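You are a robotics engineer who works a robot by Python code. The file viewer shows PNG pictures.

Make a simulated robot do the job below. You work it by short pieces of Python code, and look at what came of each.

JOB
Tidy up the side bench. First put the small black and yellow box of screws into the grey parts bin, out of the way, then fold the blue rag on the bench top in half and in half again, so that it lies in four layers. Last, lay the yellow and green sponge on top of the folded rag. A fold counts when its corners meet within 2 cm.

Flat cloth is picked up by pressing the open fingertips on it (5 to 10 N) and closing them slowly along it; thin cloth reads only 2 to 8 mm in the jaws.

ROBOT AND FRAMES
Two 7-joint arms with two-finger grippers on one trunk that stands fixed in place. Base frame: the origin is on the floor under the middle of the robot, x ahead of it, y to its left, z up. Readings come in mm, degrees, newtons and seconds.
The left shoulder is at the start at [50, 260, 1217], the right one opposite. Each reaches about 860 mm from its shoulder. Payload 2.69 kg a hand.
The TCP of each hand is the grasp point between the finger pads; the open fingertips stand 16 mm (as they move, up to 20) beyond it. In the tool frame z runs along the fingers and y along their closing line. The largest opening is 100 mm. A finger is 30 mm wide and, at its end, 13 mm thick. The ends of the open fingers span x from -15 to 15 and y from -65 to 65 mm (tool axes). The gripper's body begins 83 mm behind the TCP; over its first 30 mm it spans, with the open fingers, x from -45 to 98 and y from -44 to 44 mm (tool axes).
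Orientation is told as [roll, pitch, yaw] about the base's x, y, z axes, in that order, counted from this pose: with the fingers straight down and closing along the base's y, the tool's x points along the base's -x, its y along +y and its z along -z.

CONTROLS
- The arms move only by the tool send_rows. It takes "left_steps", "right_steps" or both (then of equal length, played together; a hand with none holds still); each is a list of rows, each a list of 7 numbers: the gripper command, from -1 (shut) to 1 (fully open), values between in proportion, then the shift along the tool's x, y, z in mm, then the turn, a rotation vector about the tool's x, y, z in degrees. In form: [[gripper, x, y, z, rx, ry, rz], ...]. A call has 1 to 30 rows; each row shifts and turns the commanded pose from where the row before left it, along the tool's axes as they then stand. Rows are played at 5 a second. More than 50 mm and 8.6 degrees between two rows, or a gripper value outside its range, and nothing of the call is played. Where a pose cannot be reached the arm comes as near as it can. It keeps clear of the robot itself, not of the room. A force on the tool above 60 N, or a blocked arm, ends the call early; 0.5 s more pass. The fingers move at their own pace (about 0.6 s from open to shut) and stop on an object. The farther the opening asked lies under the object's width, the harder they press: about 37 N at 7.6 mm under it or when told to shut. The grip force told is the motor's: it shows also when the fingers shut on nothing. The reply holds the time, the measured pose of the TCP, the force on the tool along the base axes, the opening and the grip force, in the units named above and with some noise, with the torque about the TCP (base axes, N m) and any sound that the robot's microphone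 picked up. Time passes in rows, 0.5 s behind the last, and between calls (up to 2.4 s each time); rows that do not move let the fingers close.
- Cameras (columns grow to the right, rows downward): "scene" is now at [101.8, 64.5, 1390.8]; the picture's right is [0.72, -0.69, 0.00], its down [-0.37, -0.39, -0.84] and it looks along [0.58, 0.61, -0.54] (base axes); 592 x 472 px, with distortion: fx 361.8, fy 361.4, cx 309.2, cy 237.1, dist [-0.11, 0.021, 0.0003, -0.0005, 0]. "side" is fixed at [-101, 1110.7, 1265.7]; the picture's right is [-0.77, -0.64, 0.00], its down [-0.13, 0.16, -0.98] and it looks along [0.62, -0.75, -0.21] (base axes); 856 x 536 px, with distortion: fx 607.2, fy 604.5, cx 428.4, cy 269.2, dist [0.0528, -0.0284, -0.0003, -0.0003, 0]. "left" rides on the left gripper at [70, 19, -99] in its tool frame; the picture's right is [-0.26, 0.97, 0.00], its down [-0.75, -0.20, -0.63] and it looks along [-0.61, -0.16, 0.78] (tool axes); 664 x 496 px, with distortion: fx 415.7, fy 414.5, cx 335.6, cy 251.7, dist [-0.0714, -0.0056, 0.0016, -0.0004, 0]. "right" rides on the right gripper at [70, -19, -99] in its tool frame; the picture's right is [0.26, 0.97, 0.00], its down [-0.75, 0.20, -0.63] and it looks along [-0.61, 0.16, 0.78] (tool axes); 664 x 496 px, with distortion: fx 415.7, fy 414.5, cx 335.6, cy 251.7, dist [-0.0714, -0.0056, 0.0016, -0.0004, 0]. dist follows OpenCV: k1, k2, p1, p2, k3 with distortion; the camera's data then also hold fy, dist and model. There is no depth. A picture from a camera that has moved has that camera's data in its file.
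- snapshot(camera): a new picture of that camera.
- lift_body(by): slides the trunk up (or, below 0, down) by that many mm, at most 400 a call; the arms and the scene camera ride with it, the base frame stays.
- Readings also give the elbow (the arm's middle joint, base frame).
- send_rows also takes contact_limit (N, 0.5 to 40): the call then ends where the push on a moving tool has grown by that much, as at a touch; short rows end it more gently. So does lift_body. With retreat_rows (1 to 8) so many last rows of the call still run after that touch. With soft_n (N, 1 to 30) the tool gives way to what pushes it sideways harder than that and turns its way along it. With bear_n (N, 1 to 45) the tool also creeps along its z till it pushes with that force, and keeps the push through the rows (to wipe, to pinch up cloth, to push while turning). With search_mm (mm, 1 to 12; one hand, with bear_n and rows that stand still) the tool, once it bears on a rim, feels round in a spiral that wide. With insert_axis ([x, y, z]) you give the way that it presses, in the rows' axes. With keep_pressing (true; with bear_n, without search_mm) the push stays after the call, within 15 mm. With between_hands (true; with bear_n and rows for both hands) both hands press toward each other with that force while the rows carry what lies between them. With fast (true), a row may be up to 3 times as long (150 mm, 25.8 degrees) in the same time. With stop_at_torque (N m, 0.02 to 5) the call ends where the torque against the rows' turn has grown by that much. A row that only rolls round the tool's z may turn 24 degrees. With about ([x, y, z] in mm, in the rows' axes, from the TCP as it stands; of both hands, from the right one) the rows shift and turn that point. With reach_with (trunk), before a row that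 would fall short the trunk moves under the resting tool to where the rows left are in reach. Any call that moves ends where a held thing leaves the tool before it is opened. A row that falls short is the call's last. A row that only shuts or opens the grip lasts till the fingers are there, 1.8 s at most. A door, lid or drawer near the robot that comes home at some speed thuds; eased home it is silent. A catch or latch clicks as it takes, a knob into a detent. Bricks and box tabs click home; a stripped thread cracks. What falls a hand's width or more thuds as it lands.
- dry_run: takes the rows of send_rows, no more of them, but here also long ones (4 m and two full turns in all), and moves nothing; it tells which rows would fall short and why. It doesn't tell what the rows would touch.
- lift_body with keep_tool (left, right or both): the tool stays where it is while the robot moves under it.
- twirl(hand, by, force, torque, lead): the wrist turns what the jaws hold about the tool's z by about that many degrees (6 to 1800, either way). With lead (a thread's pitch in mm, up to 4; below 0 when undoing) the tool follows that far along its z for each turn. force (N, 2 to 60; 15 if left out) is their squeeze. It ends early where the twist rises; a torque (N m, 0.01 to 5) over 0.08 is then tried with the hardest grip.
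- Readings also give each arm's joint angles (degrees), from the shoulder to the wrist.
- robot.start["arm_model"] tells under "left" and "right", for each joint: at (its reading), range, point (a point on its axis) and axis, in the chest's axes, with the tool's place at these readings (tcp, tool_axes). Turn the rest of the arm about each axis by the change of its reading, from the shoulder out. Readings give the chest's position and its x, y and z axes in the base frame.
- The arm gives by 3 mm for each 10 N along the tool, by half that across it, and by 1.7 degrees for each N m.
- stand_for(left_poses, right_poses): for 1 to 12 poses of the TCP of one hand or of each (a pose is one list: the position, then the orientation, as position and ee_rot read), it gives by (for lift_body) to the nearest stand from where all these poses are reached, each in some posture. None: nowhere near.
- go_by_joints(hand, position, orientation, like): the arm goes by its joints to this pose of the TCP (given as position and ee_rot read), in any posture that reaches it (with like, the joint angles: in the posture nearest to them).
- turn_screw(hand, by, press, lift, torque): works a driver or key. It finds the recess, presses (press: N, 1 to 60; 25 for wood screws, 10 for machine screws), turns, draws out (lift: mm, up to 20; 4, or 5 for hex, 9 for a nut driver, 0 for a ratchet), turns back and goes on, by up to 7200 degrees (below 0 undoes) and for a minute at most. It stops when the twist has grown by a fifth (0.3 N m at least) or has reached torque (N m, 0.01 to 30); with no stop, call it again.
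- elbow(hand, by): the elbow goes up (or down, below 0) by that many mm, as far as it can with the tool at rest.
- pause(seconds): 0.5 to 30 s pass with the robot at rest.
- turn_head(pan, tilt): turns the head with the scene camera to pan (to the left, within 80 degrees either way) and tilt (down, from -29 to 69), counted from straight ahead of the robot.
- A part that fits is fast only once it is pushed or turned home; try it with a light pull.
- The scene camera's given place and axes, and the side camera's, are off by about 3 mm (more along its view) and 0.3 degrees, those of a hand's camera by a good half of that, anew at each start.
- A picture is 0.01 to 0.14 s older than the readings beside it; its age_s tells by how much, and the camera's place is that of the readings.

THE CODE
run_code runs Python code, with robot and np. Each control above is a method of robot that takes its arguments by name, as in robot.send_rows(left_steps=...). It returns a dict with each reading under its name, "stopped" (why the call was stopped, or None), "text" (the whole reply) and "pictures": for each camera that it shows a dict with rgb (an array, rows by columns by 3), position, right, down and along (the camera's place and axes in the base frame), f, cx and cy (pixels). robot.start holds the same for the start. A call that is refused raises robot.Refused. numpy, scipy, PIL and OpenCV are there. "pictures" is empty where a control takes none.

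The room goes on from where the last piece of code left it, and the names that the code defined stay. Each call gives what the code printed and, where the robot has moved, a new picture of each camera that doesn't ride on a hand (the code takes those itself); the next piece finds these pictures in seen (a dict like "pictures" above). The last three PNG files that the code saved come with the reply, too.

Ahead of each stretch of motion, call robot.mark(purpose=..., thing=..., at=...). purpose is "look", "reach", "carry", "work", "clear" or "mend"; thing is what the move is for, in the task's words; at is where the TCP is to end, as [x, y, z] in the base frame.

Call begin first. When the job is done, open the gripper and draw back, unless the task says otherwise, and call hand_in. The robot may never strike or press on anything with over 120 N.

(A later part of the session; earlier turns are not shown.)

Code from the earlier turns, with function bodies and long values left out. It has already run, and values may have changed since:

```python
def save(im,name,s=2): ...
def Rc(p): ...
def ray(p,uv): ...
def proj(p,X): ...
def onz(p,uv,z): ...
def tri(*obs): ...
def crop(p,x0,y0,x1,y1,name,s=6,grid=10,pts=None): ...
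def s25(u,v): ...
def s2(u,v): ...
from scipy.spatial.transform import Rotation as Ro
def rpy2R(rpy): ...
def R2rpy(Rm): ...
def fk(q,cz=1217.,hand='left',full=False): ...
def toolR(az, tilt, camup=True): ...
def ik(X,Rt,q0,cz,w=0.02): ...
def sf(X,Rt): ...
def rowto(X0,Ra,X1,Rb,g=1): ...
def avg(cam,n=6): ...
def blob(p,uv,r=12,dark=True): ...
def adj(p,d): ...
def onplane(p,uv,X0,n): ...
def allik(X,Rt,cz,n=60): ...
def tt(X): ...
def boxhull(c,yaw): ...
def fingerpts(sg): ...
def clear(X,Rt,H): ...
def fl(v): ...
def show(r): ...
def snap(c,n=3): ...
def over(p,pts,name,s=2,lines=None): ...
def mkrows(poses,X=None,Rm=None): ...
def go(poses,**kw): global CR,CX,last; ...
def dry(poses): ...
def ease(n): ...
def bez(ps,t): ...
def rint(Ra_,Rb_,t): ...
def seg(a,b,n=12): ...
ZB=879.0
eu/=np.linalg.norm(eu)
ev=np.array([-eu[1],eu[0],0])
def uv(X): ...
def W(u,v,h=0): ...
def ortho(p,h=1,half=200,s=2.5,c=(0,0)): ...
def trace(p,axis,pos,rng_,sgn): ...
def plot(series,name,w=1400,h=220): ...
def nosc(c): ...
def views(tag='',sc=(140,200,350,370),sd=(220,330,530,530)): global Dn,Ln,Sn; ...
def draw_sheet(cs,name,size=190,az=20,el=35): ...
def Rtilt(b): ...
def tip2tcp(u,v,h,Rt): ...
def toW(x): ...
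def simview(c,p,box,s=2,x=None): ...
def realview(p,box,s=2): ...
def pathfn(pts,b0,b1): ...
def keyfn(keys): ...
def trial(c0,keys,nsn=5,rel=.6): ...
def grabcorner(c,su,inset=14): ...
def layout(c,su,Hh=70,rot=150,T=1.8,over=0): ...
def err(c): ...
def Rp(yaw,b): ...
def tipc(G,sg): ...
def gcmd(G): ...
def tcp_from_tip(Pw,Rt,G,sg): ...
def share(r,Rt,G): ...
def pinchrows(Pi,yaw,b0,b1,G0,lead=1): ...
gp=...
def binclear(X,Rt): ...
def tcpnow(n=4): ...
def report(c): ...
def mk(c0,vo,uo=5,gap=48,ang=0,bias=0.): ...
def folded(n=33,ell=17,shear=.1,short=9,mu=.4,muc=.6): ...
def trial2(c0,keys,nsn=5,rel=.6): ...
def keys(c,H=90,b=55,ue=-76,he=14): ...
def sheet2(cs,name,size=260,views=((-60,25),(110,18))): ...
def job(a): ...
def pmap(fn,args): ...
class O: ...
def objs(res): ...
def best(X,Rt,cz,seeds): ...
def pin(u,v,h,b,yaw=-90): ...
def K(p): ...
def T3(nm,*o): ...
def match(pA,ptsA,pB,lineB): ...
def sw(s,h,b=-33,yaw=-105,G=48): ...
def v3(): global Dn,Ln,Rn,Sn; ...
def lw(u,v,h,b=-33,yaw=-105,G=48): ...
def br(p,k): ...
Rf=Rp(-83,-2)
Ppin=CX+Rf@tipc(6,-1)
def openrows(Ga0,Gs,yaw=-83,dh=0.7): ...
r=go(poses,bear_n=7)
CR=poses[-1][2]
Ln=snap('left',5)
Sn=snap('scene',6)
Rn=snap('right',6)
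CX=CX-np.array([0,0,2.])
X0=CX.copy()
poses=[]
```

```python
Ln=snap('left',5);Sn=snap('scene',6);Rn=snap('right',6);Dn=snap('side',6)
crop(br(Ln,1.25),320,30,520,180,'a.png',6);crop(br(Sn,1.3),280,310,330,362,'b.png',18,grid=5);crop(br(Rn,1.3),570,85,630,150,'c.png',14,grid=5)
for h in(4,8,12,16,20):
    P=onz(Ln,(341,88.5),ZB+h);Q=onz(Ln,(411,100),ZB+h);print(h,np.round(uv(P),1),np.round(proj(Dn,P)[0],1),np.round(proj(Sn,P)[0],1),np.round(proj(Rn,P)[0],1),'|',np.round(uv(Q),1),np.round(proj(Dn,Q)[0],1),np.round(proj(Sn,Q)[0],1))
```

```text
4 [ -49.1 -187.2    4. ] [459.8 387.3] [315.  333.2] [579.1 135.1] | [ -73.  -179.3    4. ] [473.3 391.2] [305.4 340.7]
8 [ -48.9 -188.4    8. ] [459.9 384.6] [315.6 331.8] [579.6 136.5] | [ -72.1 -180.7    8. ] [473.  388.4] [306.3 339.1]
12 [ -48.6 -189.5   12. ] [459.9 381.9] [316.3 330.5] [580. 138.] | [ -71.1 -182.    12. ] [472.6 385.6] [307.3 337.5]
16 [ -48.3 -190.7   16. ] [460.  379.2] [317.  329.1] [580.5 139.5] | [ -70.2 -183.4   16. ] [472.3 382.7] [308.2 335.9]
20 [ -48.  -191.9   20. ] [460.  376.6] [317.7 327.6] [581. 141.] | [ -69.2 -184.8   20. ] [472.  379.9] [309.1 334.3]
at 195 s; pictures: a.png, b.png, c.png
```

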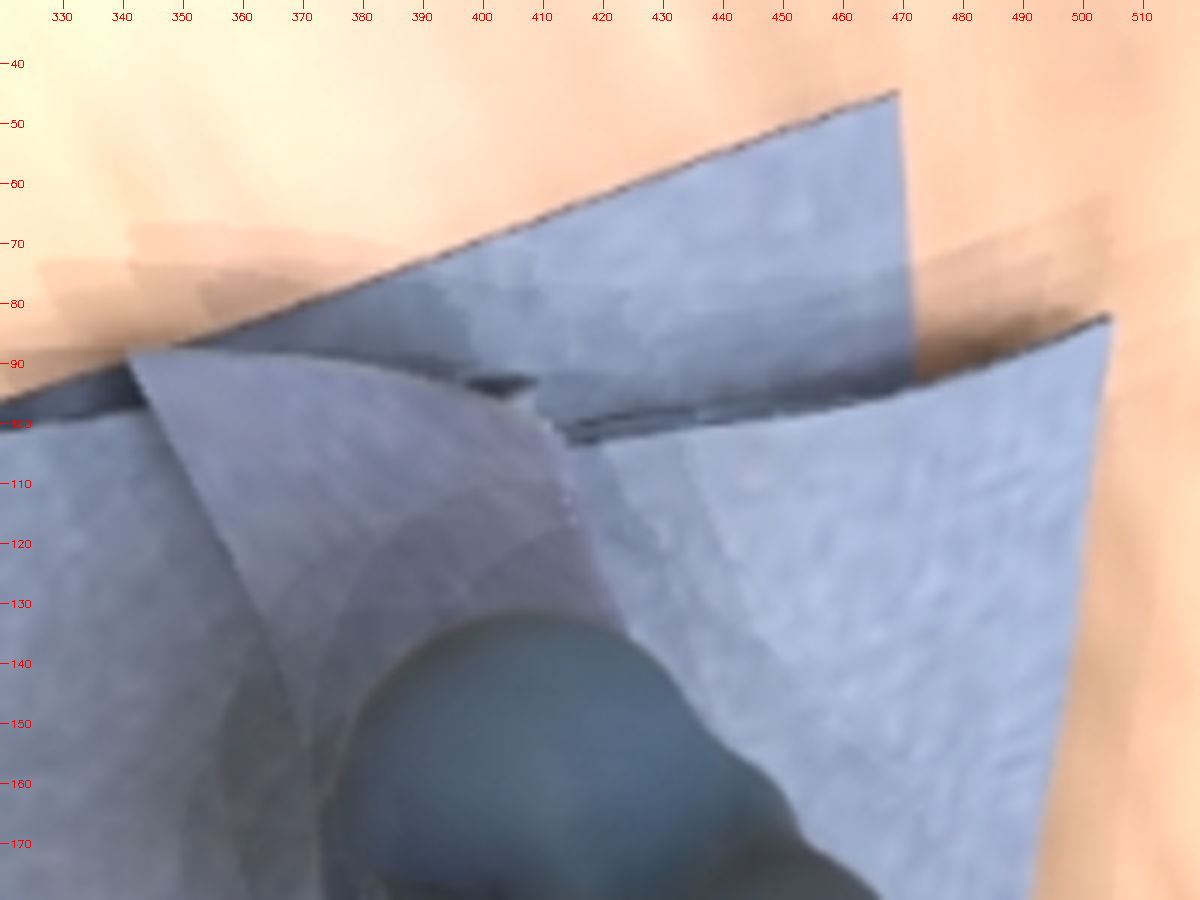

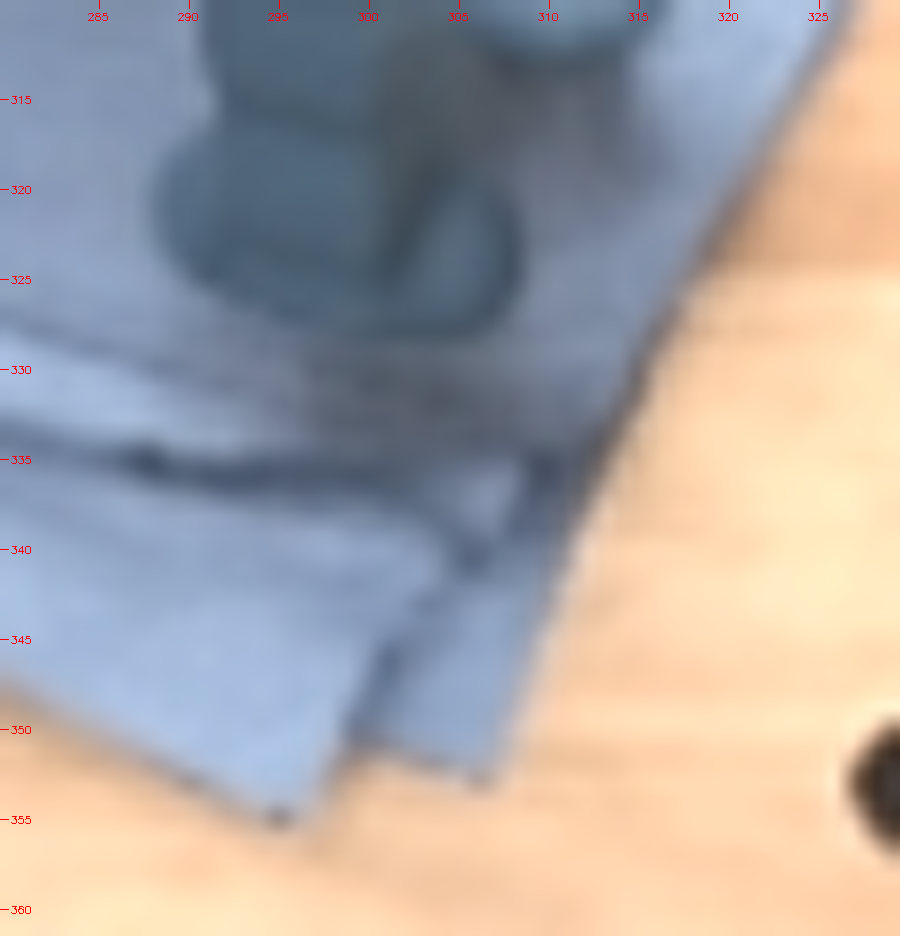

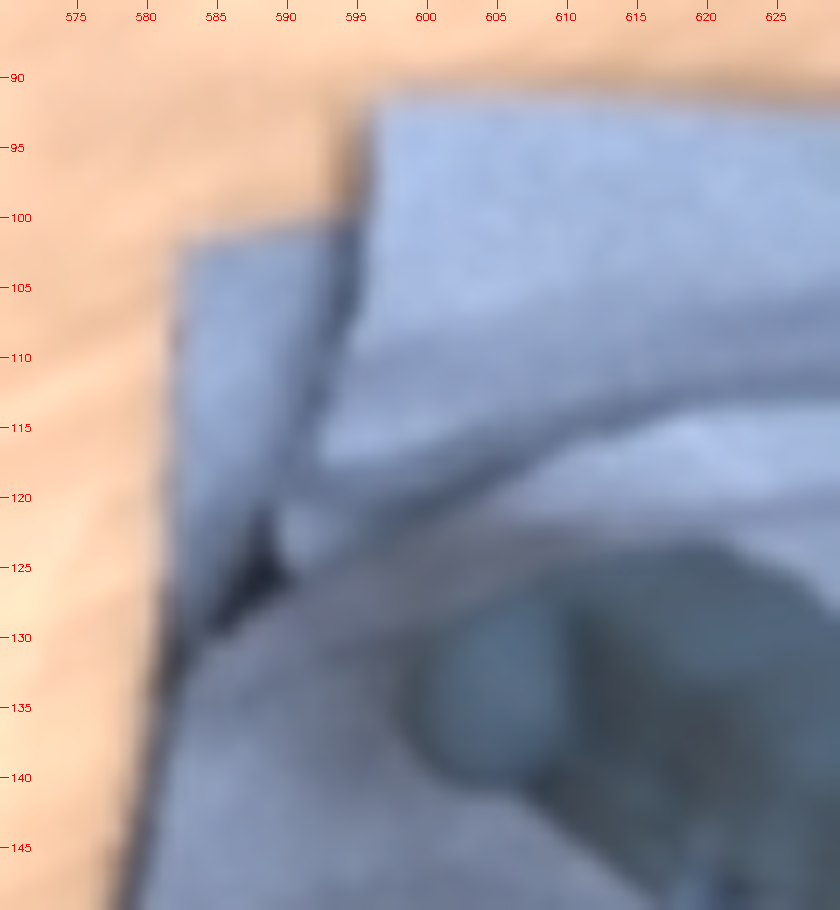

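```python
def state(pr=True):
    pass
print('Nlow',uv(onz(Ln,(469.3,44.5),ZB+.7)),'Ftop',uv(onz(Ln,(505,82),ZB+1)),'apex',uv(onz(Ln,(131.5,146.5),ZB+11)))
Xm=np.array(last['left_position']);print(uv(Xm+CR@tipc(27,-1)),uv(CX+CR@tipc(27,-1)))
off=Xm-CX;CX=CX+off*.7
def lw2(u,v,h,b,yaw=-85,G=27): return lw(u,v,h,b,yaw,G)
P_=[(-15,-158,36,-10),(-6,-161,35,-15),(0,-163,31,-19),(2.5,-164,24,-21),(3,-164,19.5,-21),(3.5,-164,18,-21),(6,-164,18,-21),(9.5,-164,18,-21),(13,-164,18,-21),(15.5,-164,18,-21),(15.5,-164,18,-21)]
poses=[lw2(*p) for p in P_]
robot.mark(purpose='mend',thing='blue rag',at=fl(poses[-1][1]))
go(poses)
v3();save(br(Ln,1.2)['rgb'],'a.png',1.8)
```

```text
Nlow [ -94.8 -194.2    0.7] Ftop [-108.6 -179.6    1. ] apex [  23.9 -182.9   11. ]
[ -19.8 -156.4   32. ] [ -19.2 -156.3   32. ]
stopped None; time 197.8; left_position [467.7, 427.8, 914.6]; left_ee_rot [20.9, 0.3, 115.3]; left_wrist_force [0.5, 0.5, -0.8]; left_ft_torque [0.01, 0.0, 0.0]; left_finger_gap 26.5; left_gripper_force 0.1; left_joint angles [89.8, 58.3, -109.9, 76.5, -71.0, 86.2, -50.2]; left_elbow [240.7, 530.0, 1210.1]; chest position [1.1, 0.5, 1218.6]; ["left joints allow a turn about the tool's z of: [120.0, -230.0]"]
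at 198 s; pictures: scene, side, b.png, c.png, a.png
```

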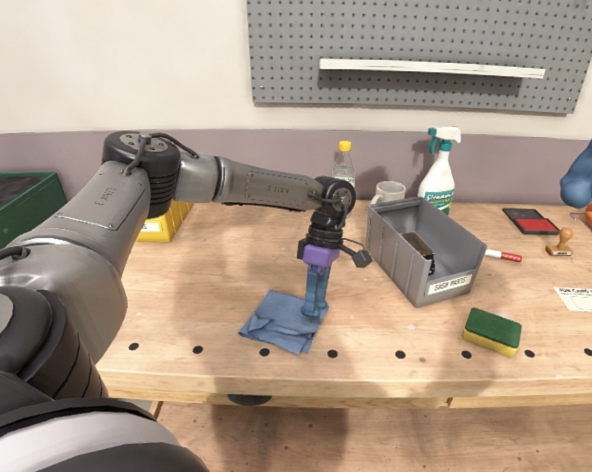

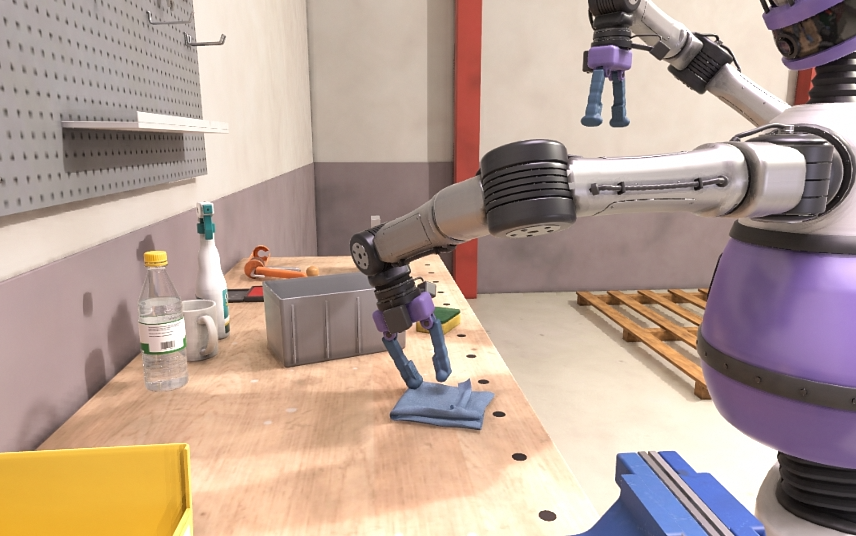

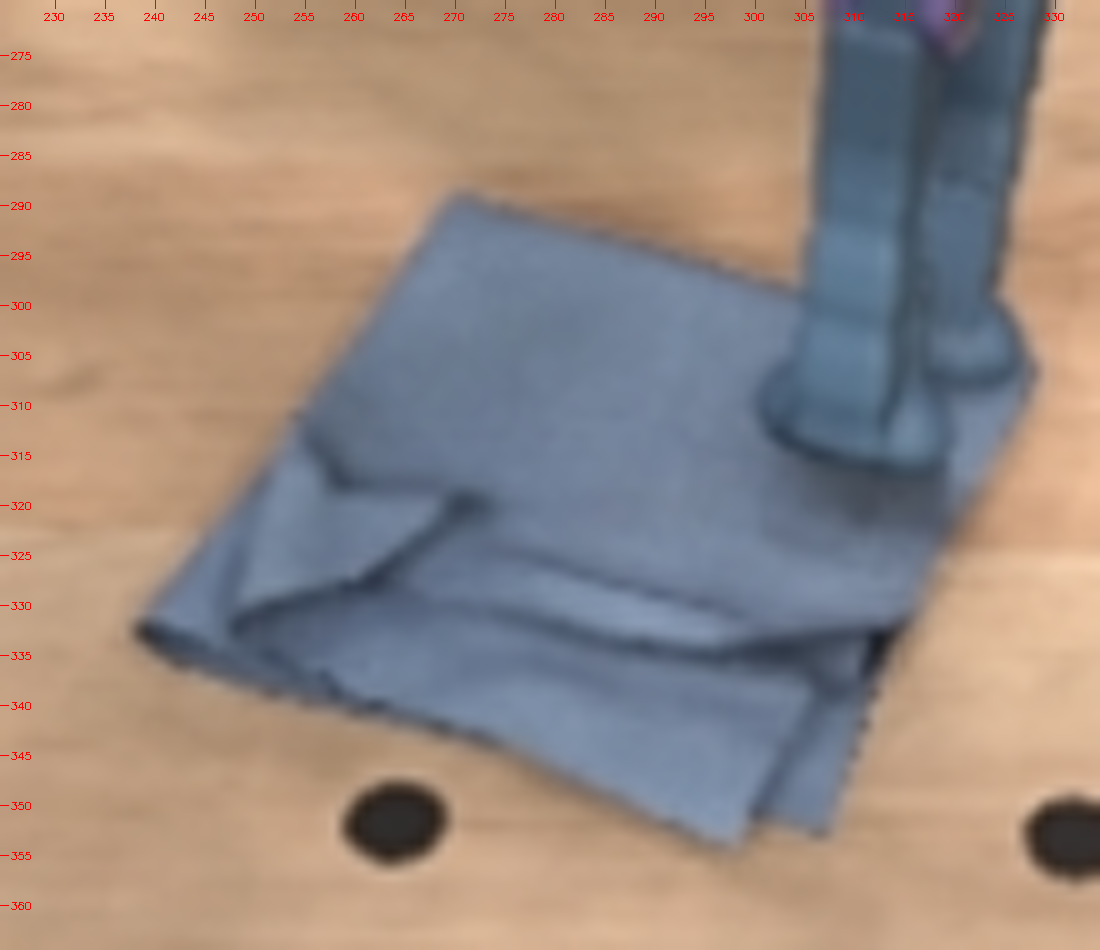

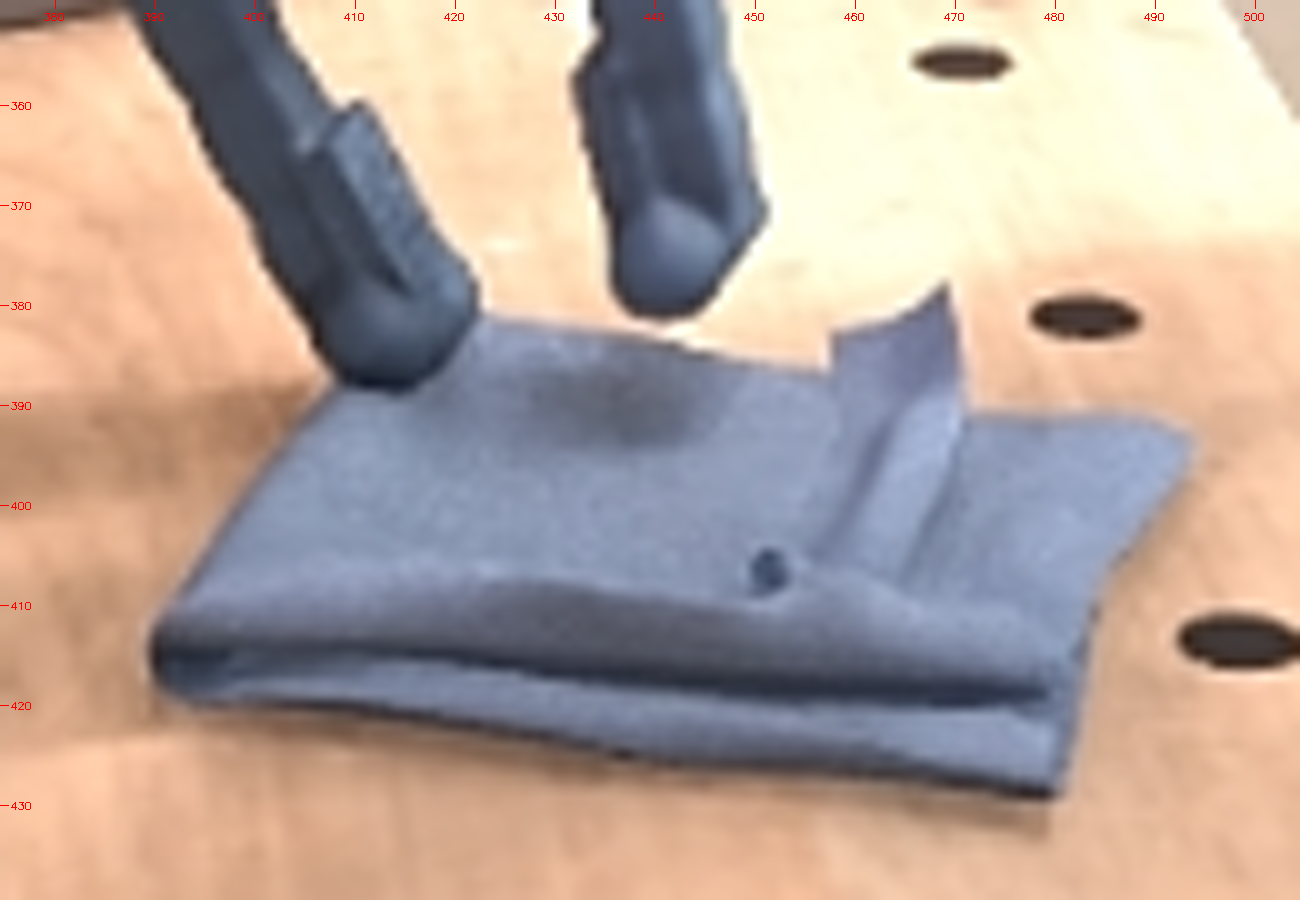

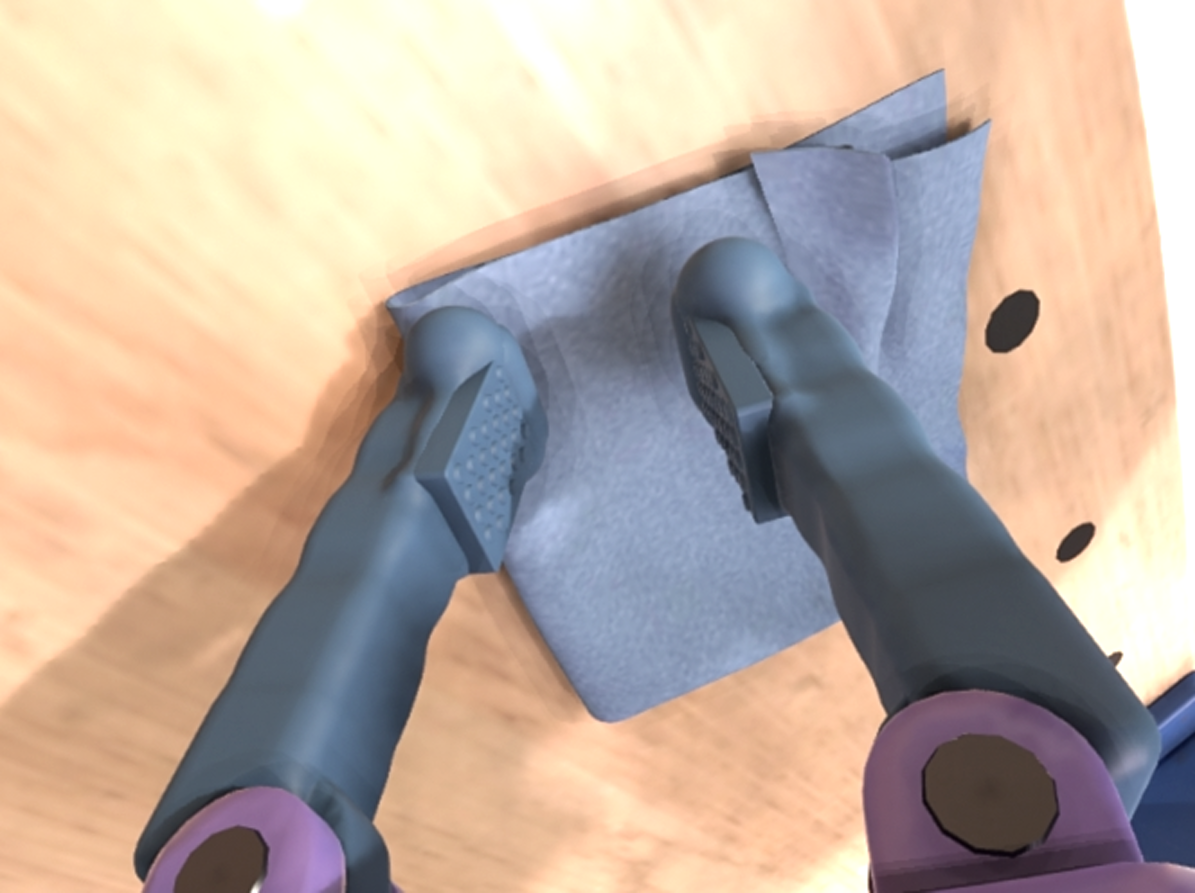

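```python
Ln=snap('left',5);Sn=snap('scene',6);Rn=snap('right',6);Dn=snap('side',6)
crop(br(Ln,1.25),390,20,570,180,'a.png',6);crop(br(Rn,1.3),565,85,640,195,'b.png',9,grid=5)
Nl=onz(Ln,(524.5,38),ZB+.7);Ft=onz(Ln,(550.3,66),ZB+2);print('Nlow',uv(Nl),'Ftop',uv(Ft),np.linalg.norm(Nl-Ft))
T3('Ftop',(Ln,(550.3,66)),(Dn,(494,393.5)),(Sn,(299,354.3)))
T3('Flow',(Ln,(417.5,85)),(Dn,(457.7,382.7)))
T3('ridge',(Ln,(494,88)),(Dn,(469.3,377.5)))
T3('apex',(Ln,(214.5,168)),(Sn,(328.5,306.5)))
Xm=np.array(last['left_position']);print(uv(Xm+CR@tipc(27,-1)))
```

```text
Nlow [ -94.2 -194.7    0.7] Ftop [-106.7 -181.8    2. ] 17.92126046470086
Ftop [-105.1 -182.6    3.5] [0.2, 0.1, 0.2]
Flow [ -43.9 -191.4    9.1] [0.5, 0.5]
ridge [ -64.  -187.7   22.1] [0.1, 0.1]
apex [  27.6 -182.     3.3] [0.8, 0.8]
[  15.2 -162.8   17.3]
at 198 s; pictures: a.png, b.png
```

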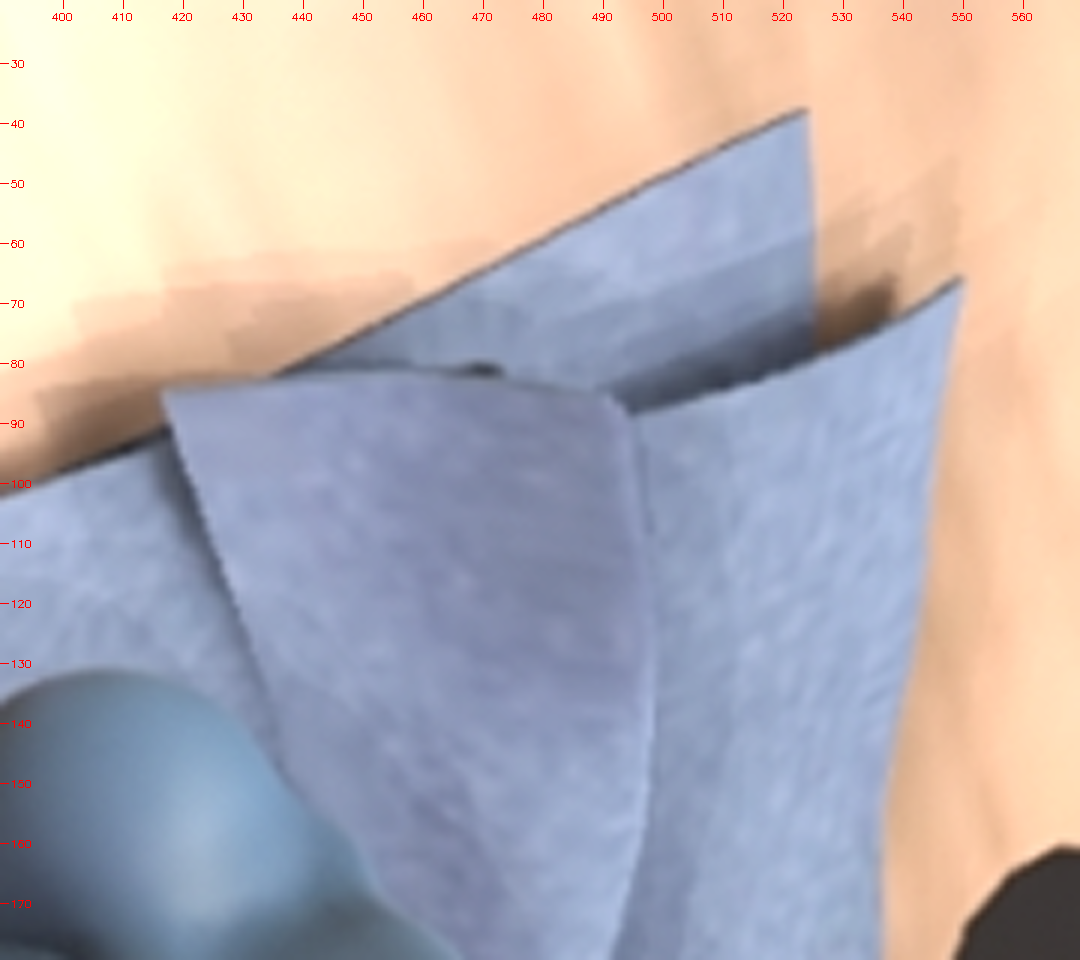

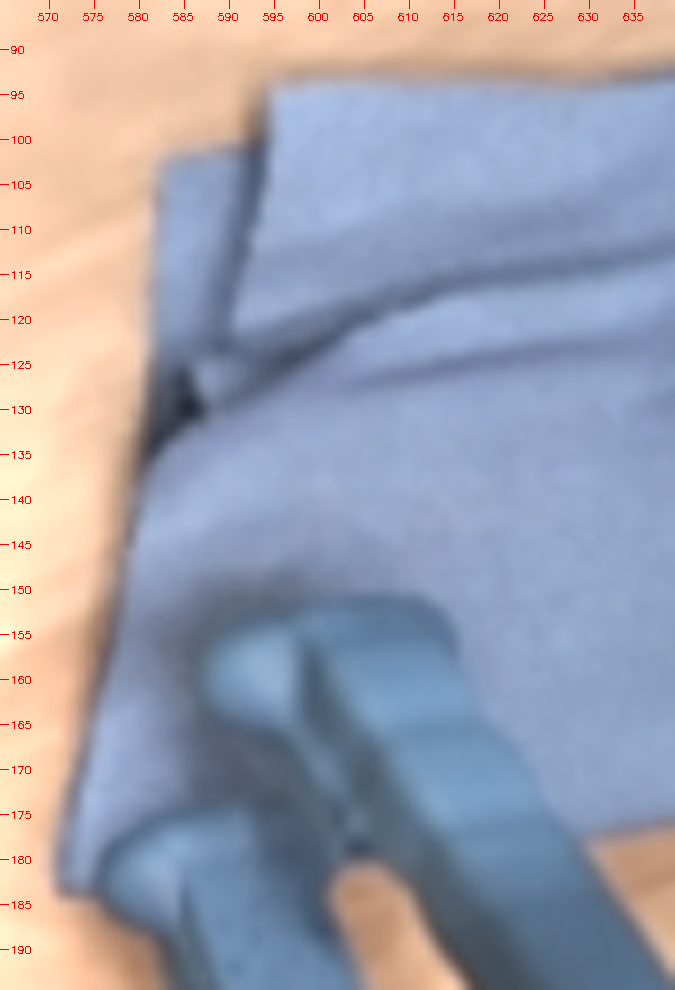

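```python
P_=[(16.5,-164,17,-21),(19,-164,16.7,-21),(21.5,-164,16.5,-21),(22.5,-164,16.5,-21)]
poses=[lw2(*p) for p in P_]
robot.mark(purpose='mend',thing='blue rag',at=fl(poses[-1][1]))
go(poses)
v3();Ln=snap('left',5);save(br(Ln,1.2)['rgb'],'a.png',1.8);crop(br(Ln,1.25),390,20,590,180,'b.png',6)
```

```text
stopped None; time 198.8; left_position [474.2, 430.2, 912.9]; left_ee_rot [20.9, 0.3, 115.3]; left_wrist_force [-1.0, -0.1, 0.8]; left_ft_torque [0.01, 0.01, 0.03]; left_finger_gap 26.5; left_gripper_force 0.1; left_joint angles [89.3, 57.1, -109.7, 74.1, -70.8, 86.3, -51.4]; left_elbow [246.2, 526.7, 1210.5]; chest position [1.1, 0.5, 1218.6]; ["left joints allow a turn about the tool's z of: [120.0, -230.0]"]
at 199 s; pictures: scene, side, c.png, a.png, b.png
```

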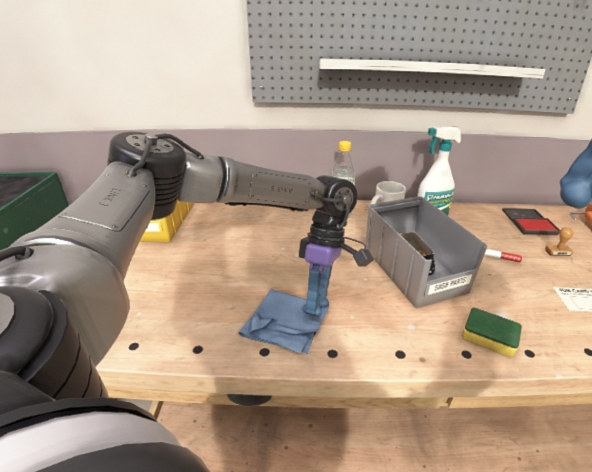

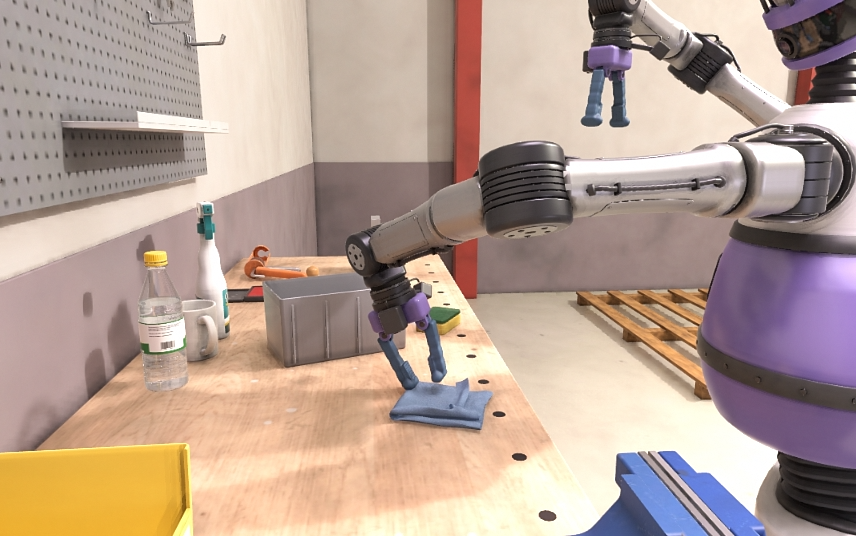

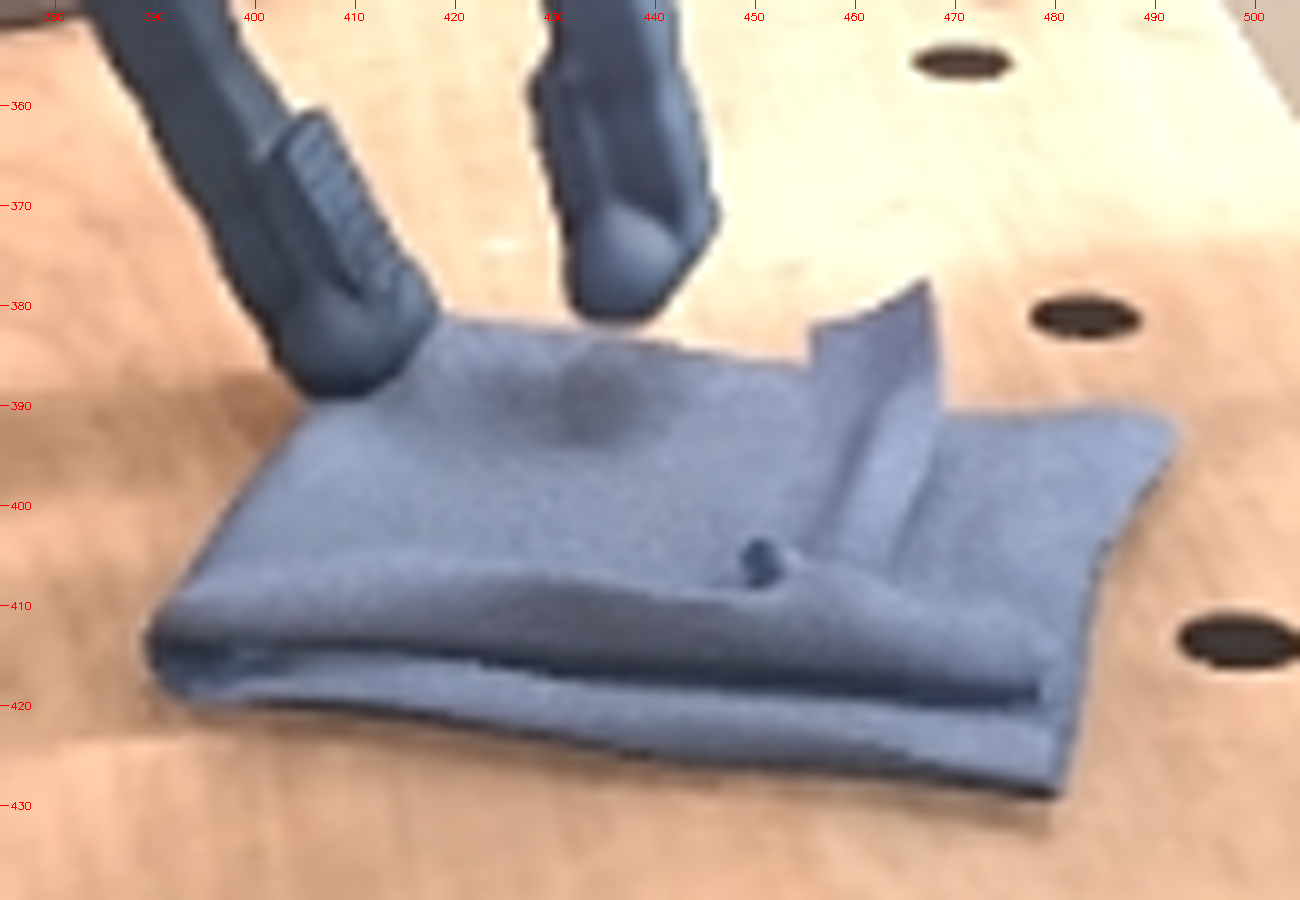

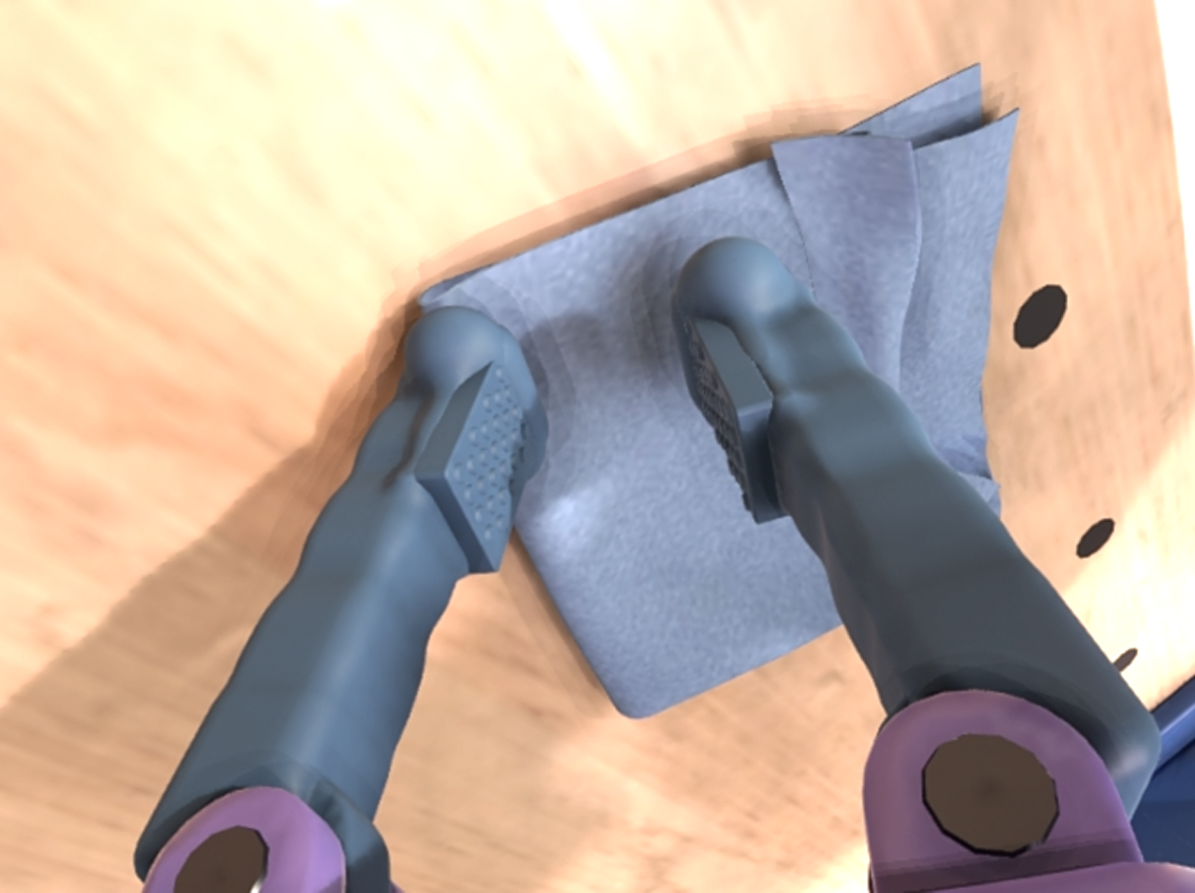

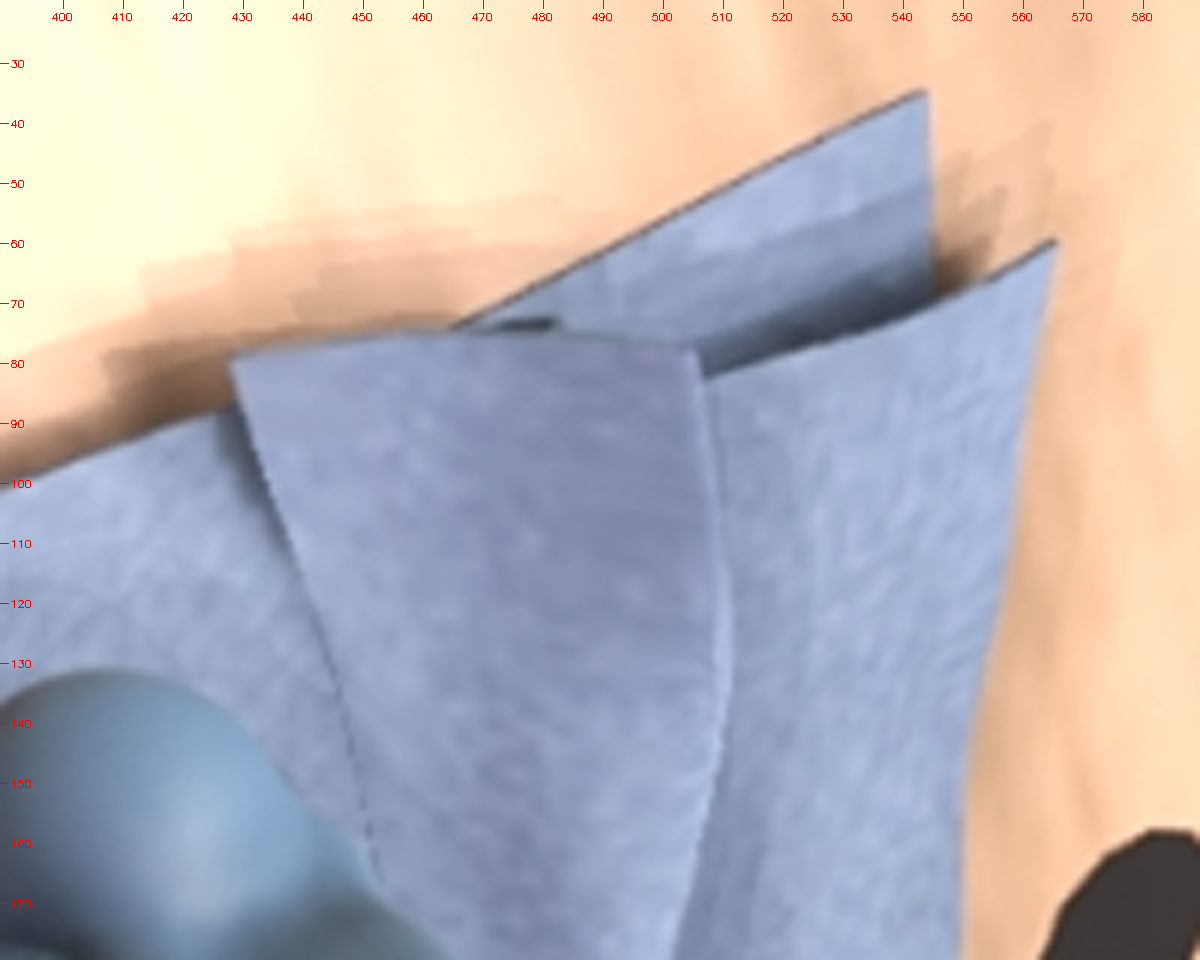

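```python
Sn=snap('scene',6);Rn=snap('right',6);Dn=snap('side',6)
Nl=onz(Ln,(544.2,34),ZB+.7);print('Nlow',uv(Nl))
Ft=T3('Ftop',(Ln,(566,59.3)),(Dn,(492.6,392.3)));print(np.linalg.norm(Nl-Ft))
T3('Flow',(Ln,(427.7,79)),(Dn,(455.5,382)))
T3('ridge',(Ln,(505.5,78)),(Dn,(467.3,377.2)))
print('apex',uv(onz(Ln,(232,166),ZB+4)))
for p in((437,105),(446,135),(452,160)): print('hem edge',p,[np.round(uv(onz(Ln,p,ZB+h))[:2],1).tolist() for h in(4,7)])
for p in((511,130),(508,150),(502,175),(500,215)): print('ridge',p,[np.round(uv(onz(Ln,p,ZB+h))[:2],1).tolist() for h in(8,12,16)])
save(ortho(br(Rn,1.3),6,90,5.5,(-45,-125)),'a.png',1);save(ortho(br(Sn,1.3),6,90,5.5,(-45,-125)),'b.png',1)
```

```text
Nlow [ -94.9 -195.3    0.7]
Ftop [-102.6 -184.8    4.5] [0.4, 0.4]
13.56939079094622
Flow [ -39.8 -193.4    9. ] [0.4, 0.4]
ridge [ -60.3 -190.6   21.2] [0.2, 0.2]
apex [  29.3 -183.     4. ]
hem edge (437, 105) [[-45.3, -181.7], [-43.5, -182.9]]
hem edge (446, 135) [[-48.5, -169.3], [-46.7, -170.8]]
hem edge (452, 160) [[-50.8, -158.3], [-48.9, -160.0]]
ridge (511, 130) [[-75.1, -164.8], [-71.7, -167.0], [-68.3, -169.2]]
ridge (508, 150) [[-74.2, -156.6], [-70.8, -159.1], [-67.4, -161.6]]
ridge (502, 175) [[-71.9, -146.2], [-68.6, -149.0], [-65.2, -151.8]]
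ridge (500, 215) [[-72.0, -126.4], [-68.7, -129.9], [-65.4, -133.3]]
at 199 s; pictures: a.png, b.png
```

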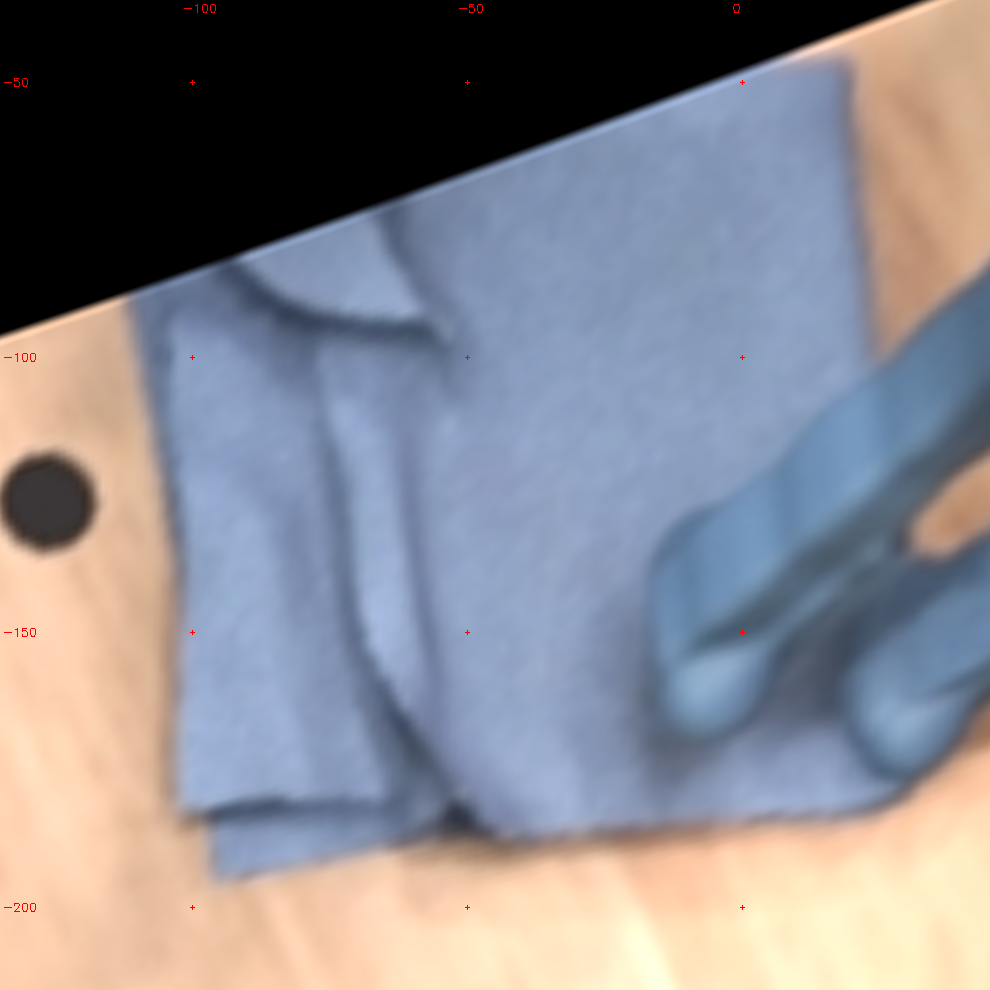

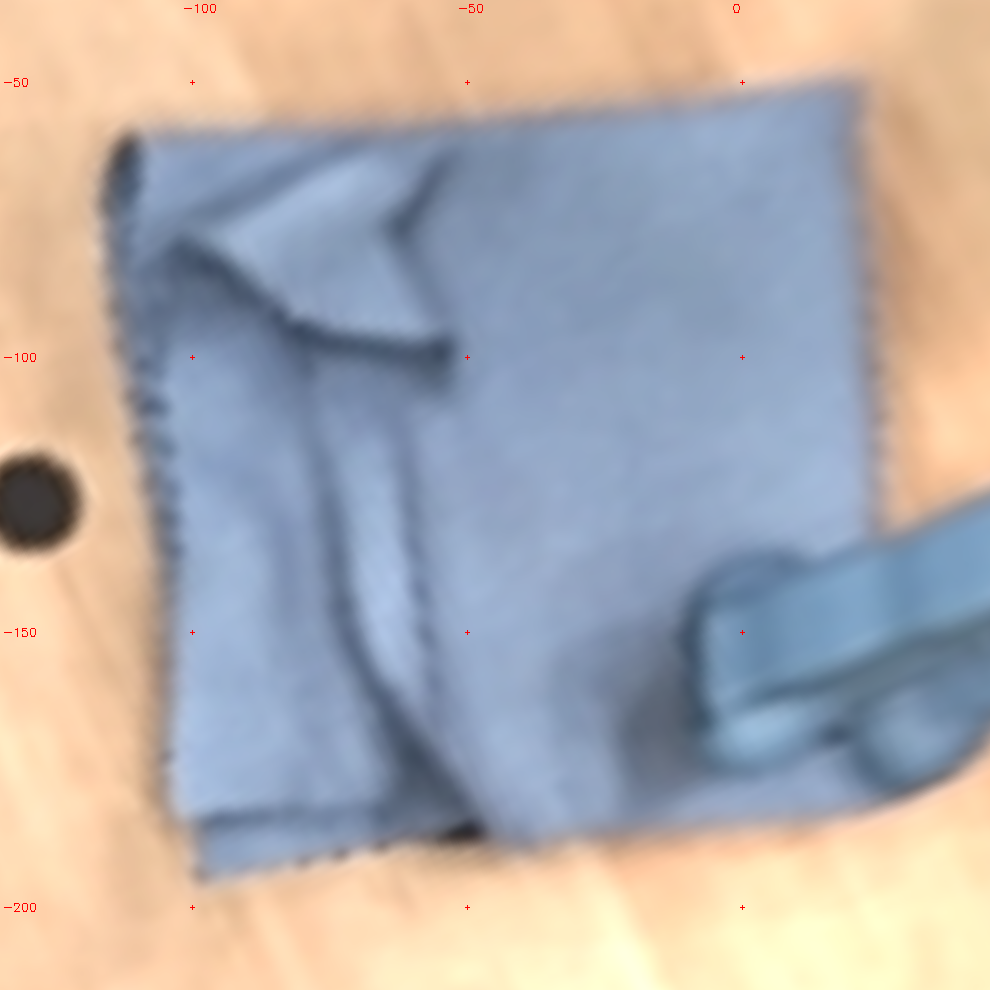

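```python
def Rsc(b,th,yaw=-88): return Ro.from_rotvec(eu*np.radians(th)).as_matrix()@Rp(yaw,b)
print(Rsc(0,20)[:,2]@ev)
def nose(u,v,h,b=-22,th=0,yaw=-88,G=44):
    Rt=Rsc(b,th,yaw);return (gcmd(G),W(u,v,h)-Rt@(tipc(G,-1)-np.array([8,0,0])),Rt)
def lowest(X,Rt): return (gp@Rt.T+X)[:,2].min()-ZB
for th in(0,20,30):
    g,X,Rt=nose(-53,-195,18,th=th);print(th,round(lowest(X,Rt)),round(binclear(X,Rt)),np.round(uv(X+Rt@tipc(44,1))),np.round(ik(X,Rt,np.array(last['left_joint angles']),1218)[0]))
poses=[lw2(22.5,-164,20,-21),lw2(22,-165,28,-21)]
for (u,v,h),G in(((17,-164,37),30),((4,-177,41),36),((-15,-193,39),42),((-33,-204,32),44),((-46,-209,23),44),((-52,-209,16.5),44),((-53,-208,14),44)):
    poses.append(nose(u,v,h,-22,0,-87,G))
robot.mark(purpose='mend',thing='blue rag',at=fl(poses[-1][1]))
go(poses)
v3();Ln=snap('left',4);save(br(Ln,1.2)['rgb'],'a.png',1.8)
```

```text
0.3420201433256687
0 101 120 [-108. -205.   40.] [  91.   63. -110.   96.  -73.   84.  -38.]
20 75 85 [-108. -212.   36.] [  93.   51. -116.   93.  -78.   94.  -24.]
30 51 68 [-108. -215.   32.] [  93.   45. -118.   89.  -79.   99.  -19.]
stopped None; time 201.0; left_position [416.0, 352.0, 913.6]; left_ee_rot [22.1, -0.1, 113.3]; left_wrist_force [-0.3, -0.6, -0.7]; left_ft_torque [0.0, -0.01, -0.01]; left_finger_gap 43.6; left_gripper_force 0.0; left_joint angles [91.3, 60.5, -111.4, 95.3, -72.5, 82.2, -36.4]; left_elbow [230.6, 538.8, 1213.9]; chest position [1.1, 0.5, 1218.5]; ["left joints allow a turn about the tool's z of: [130.0, -210.0]"]
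at 201 s; pictures: scene, side, b.png, c.png, a.png
```

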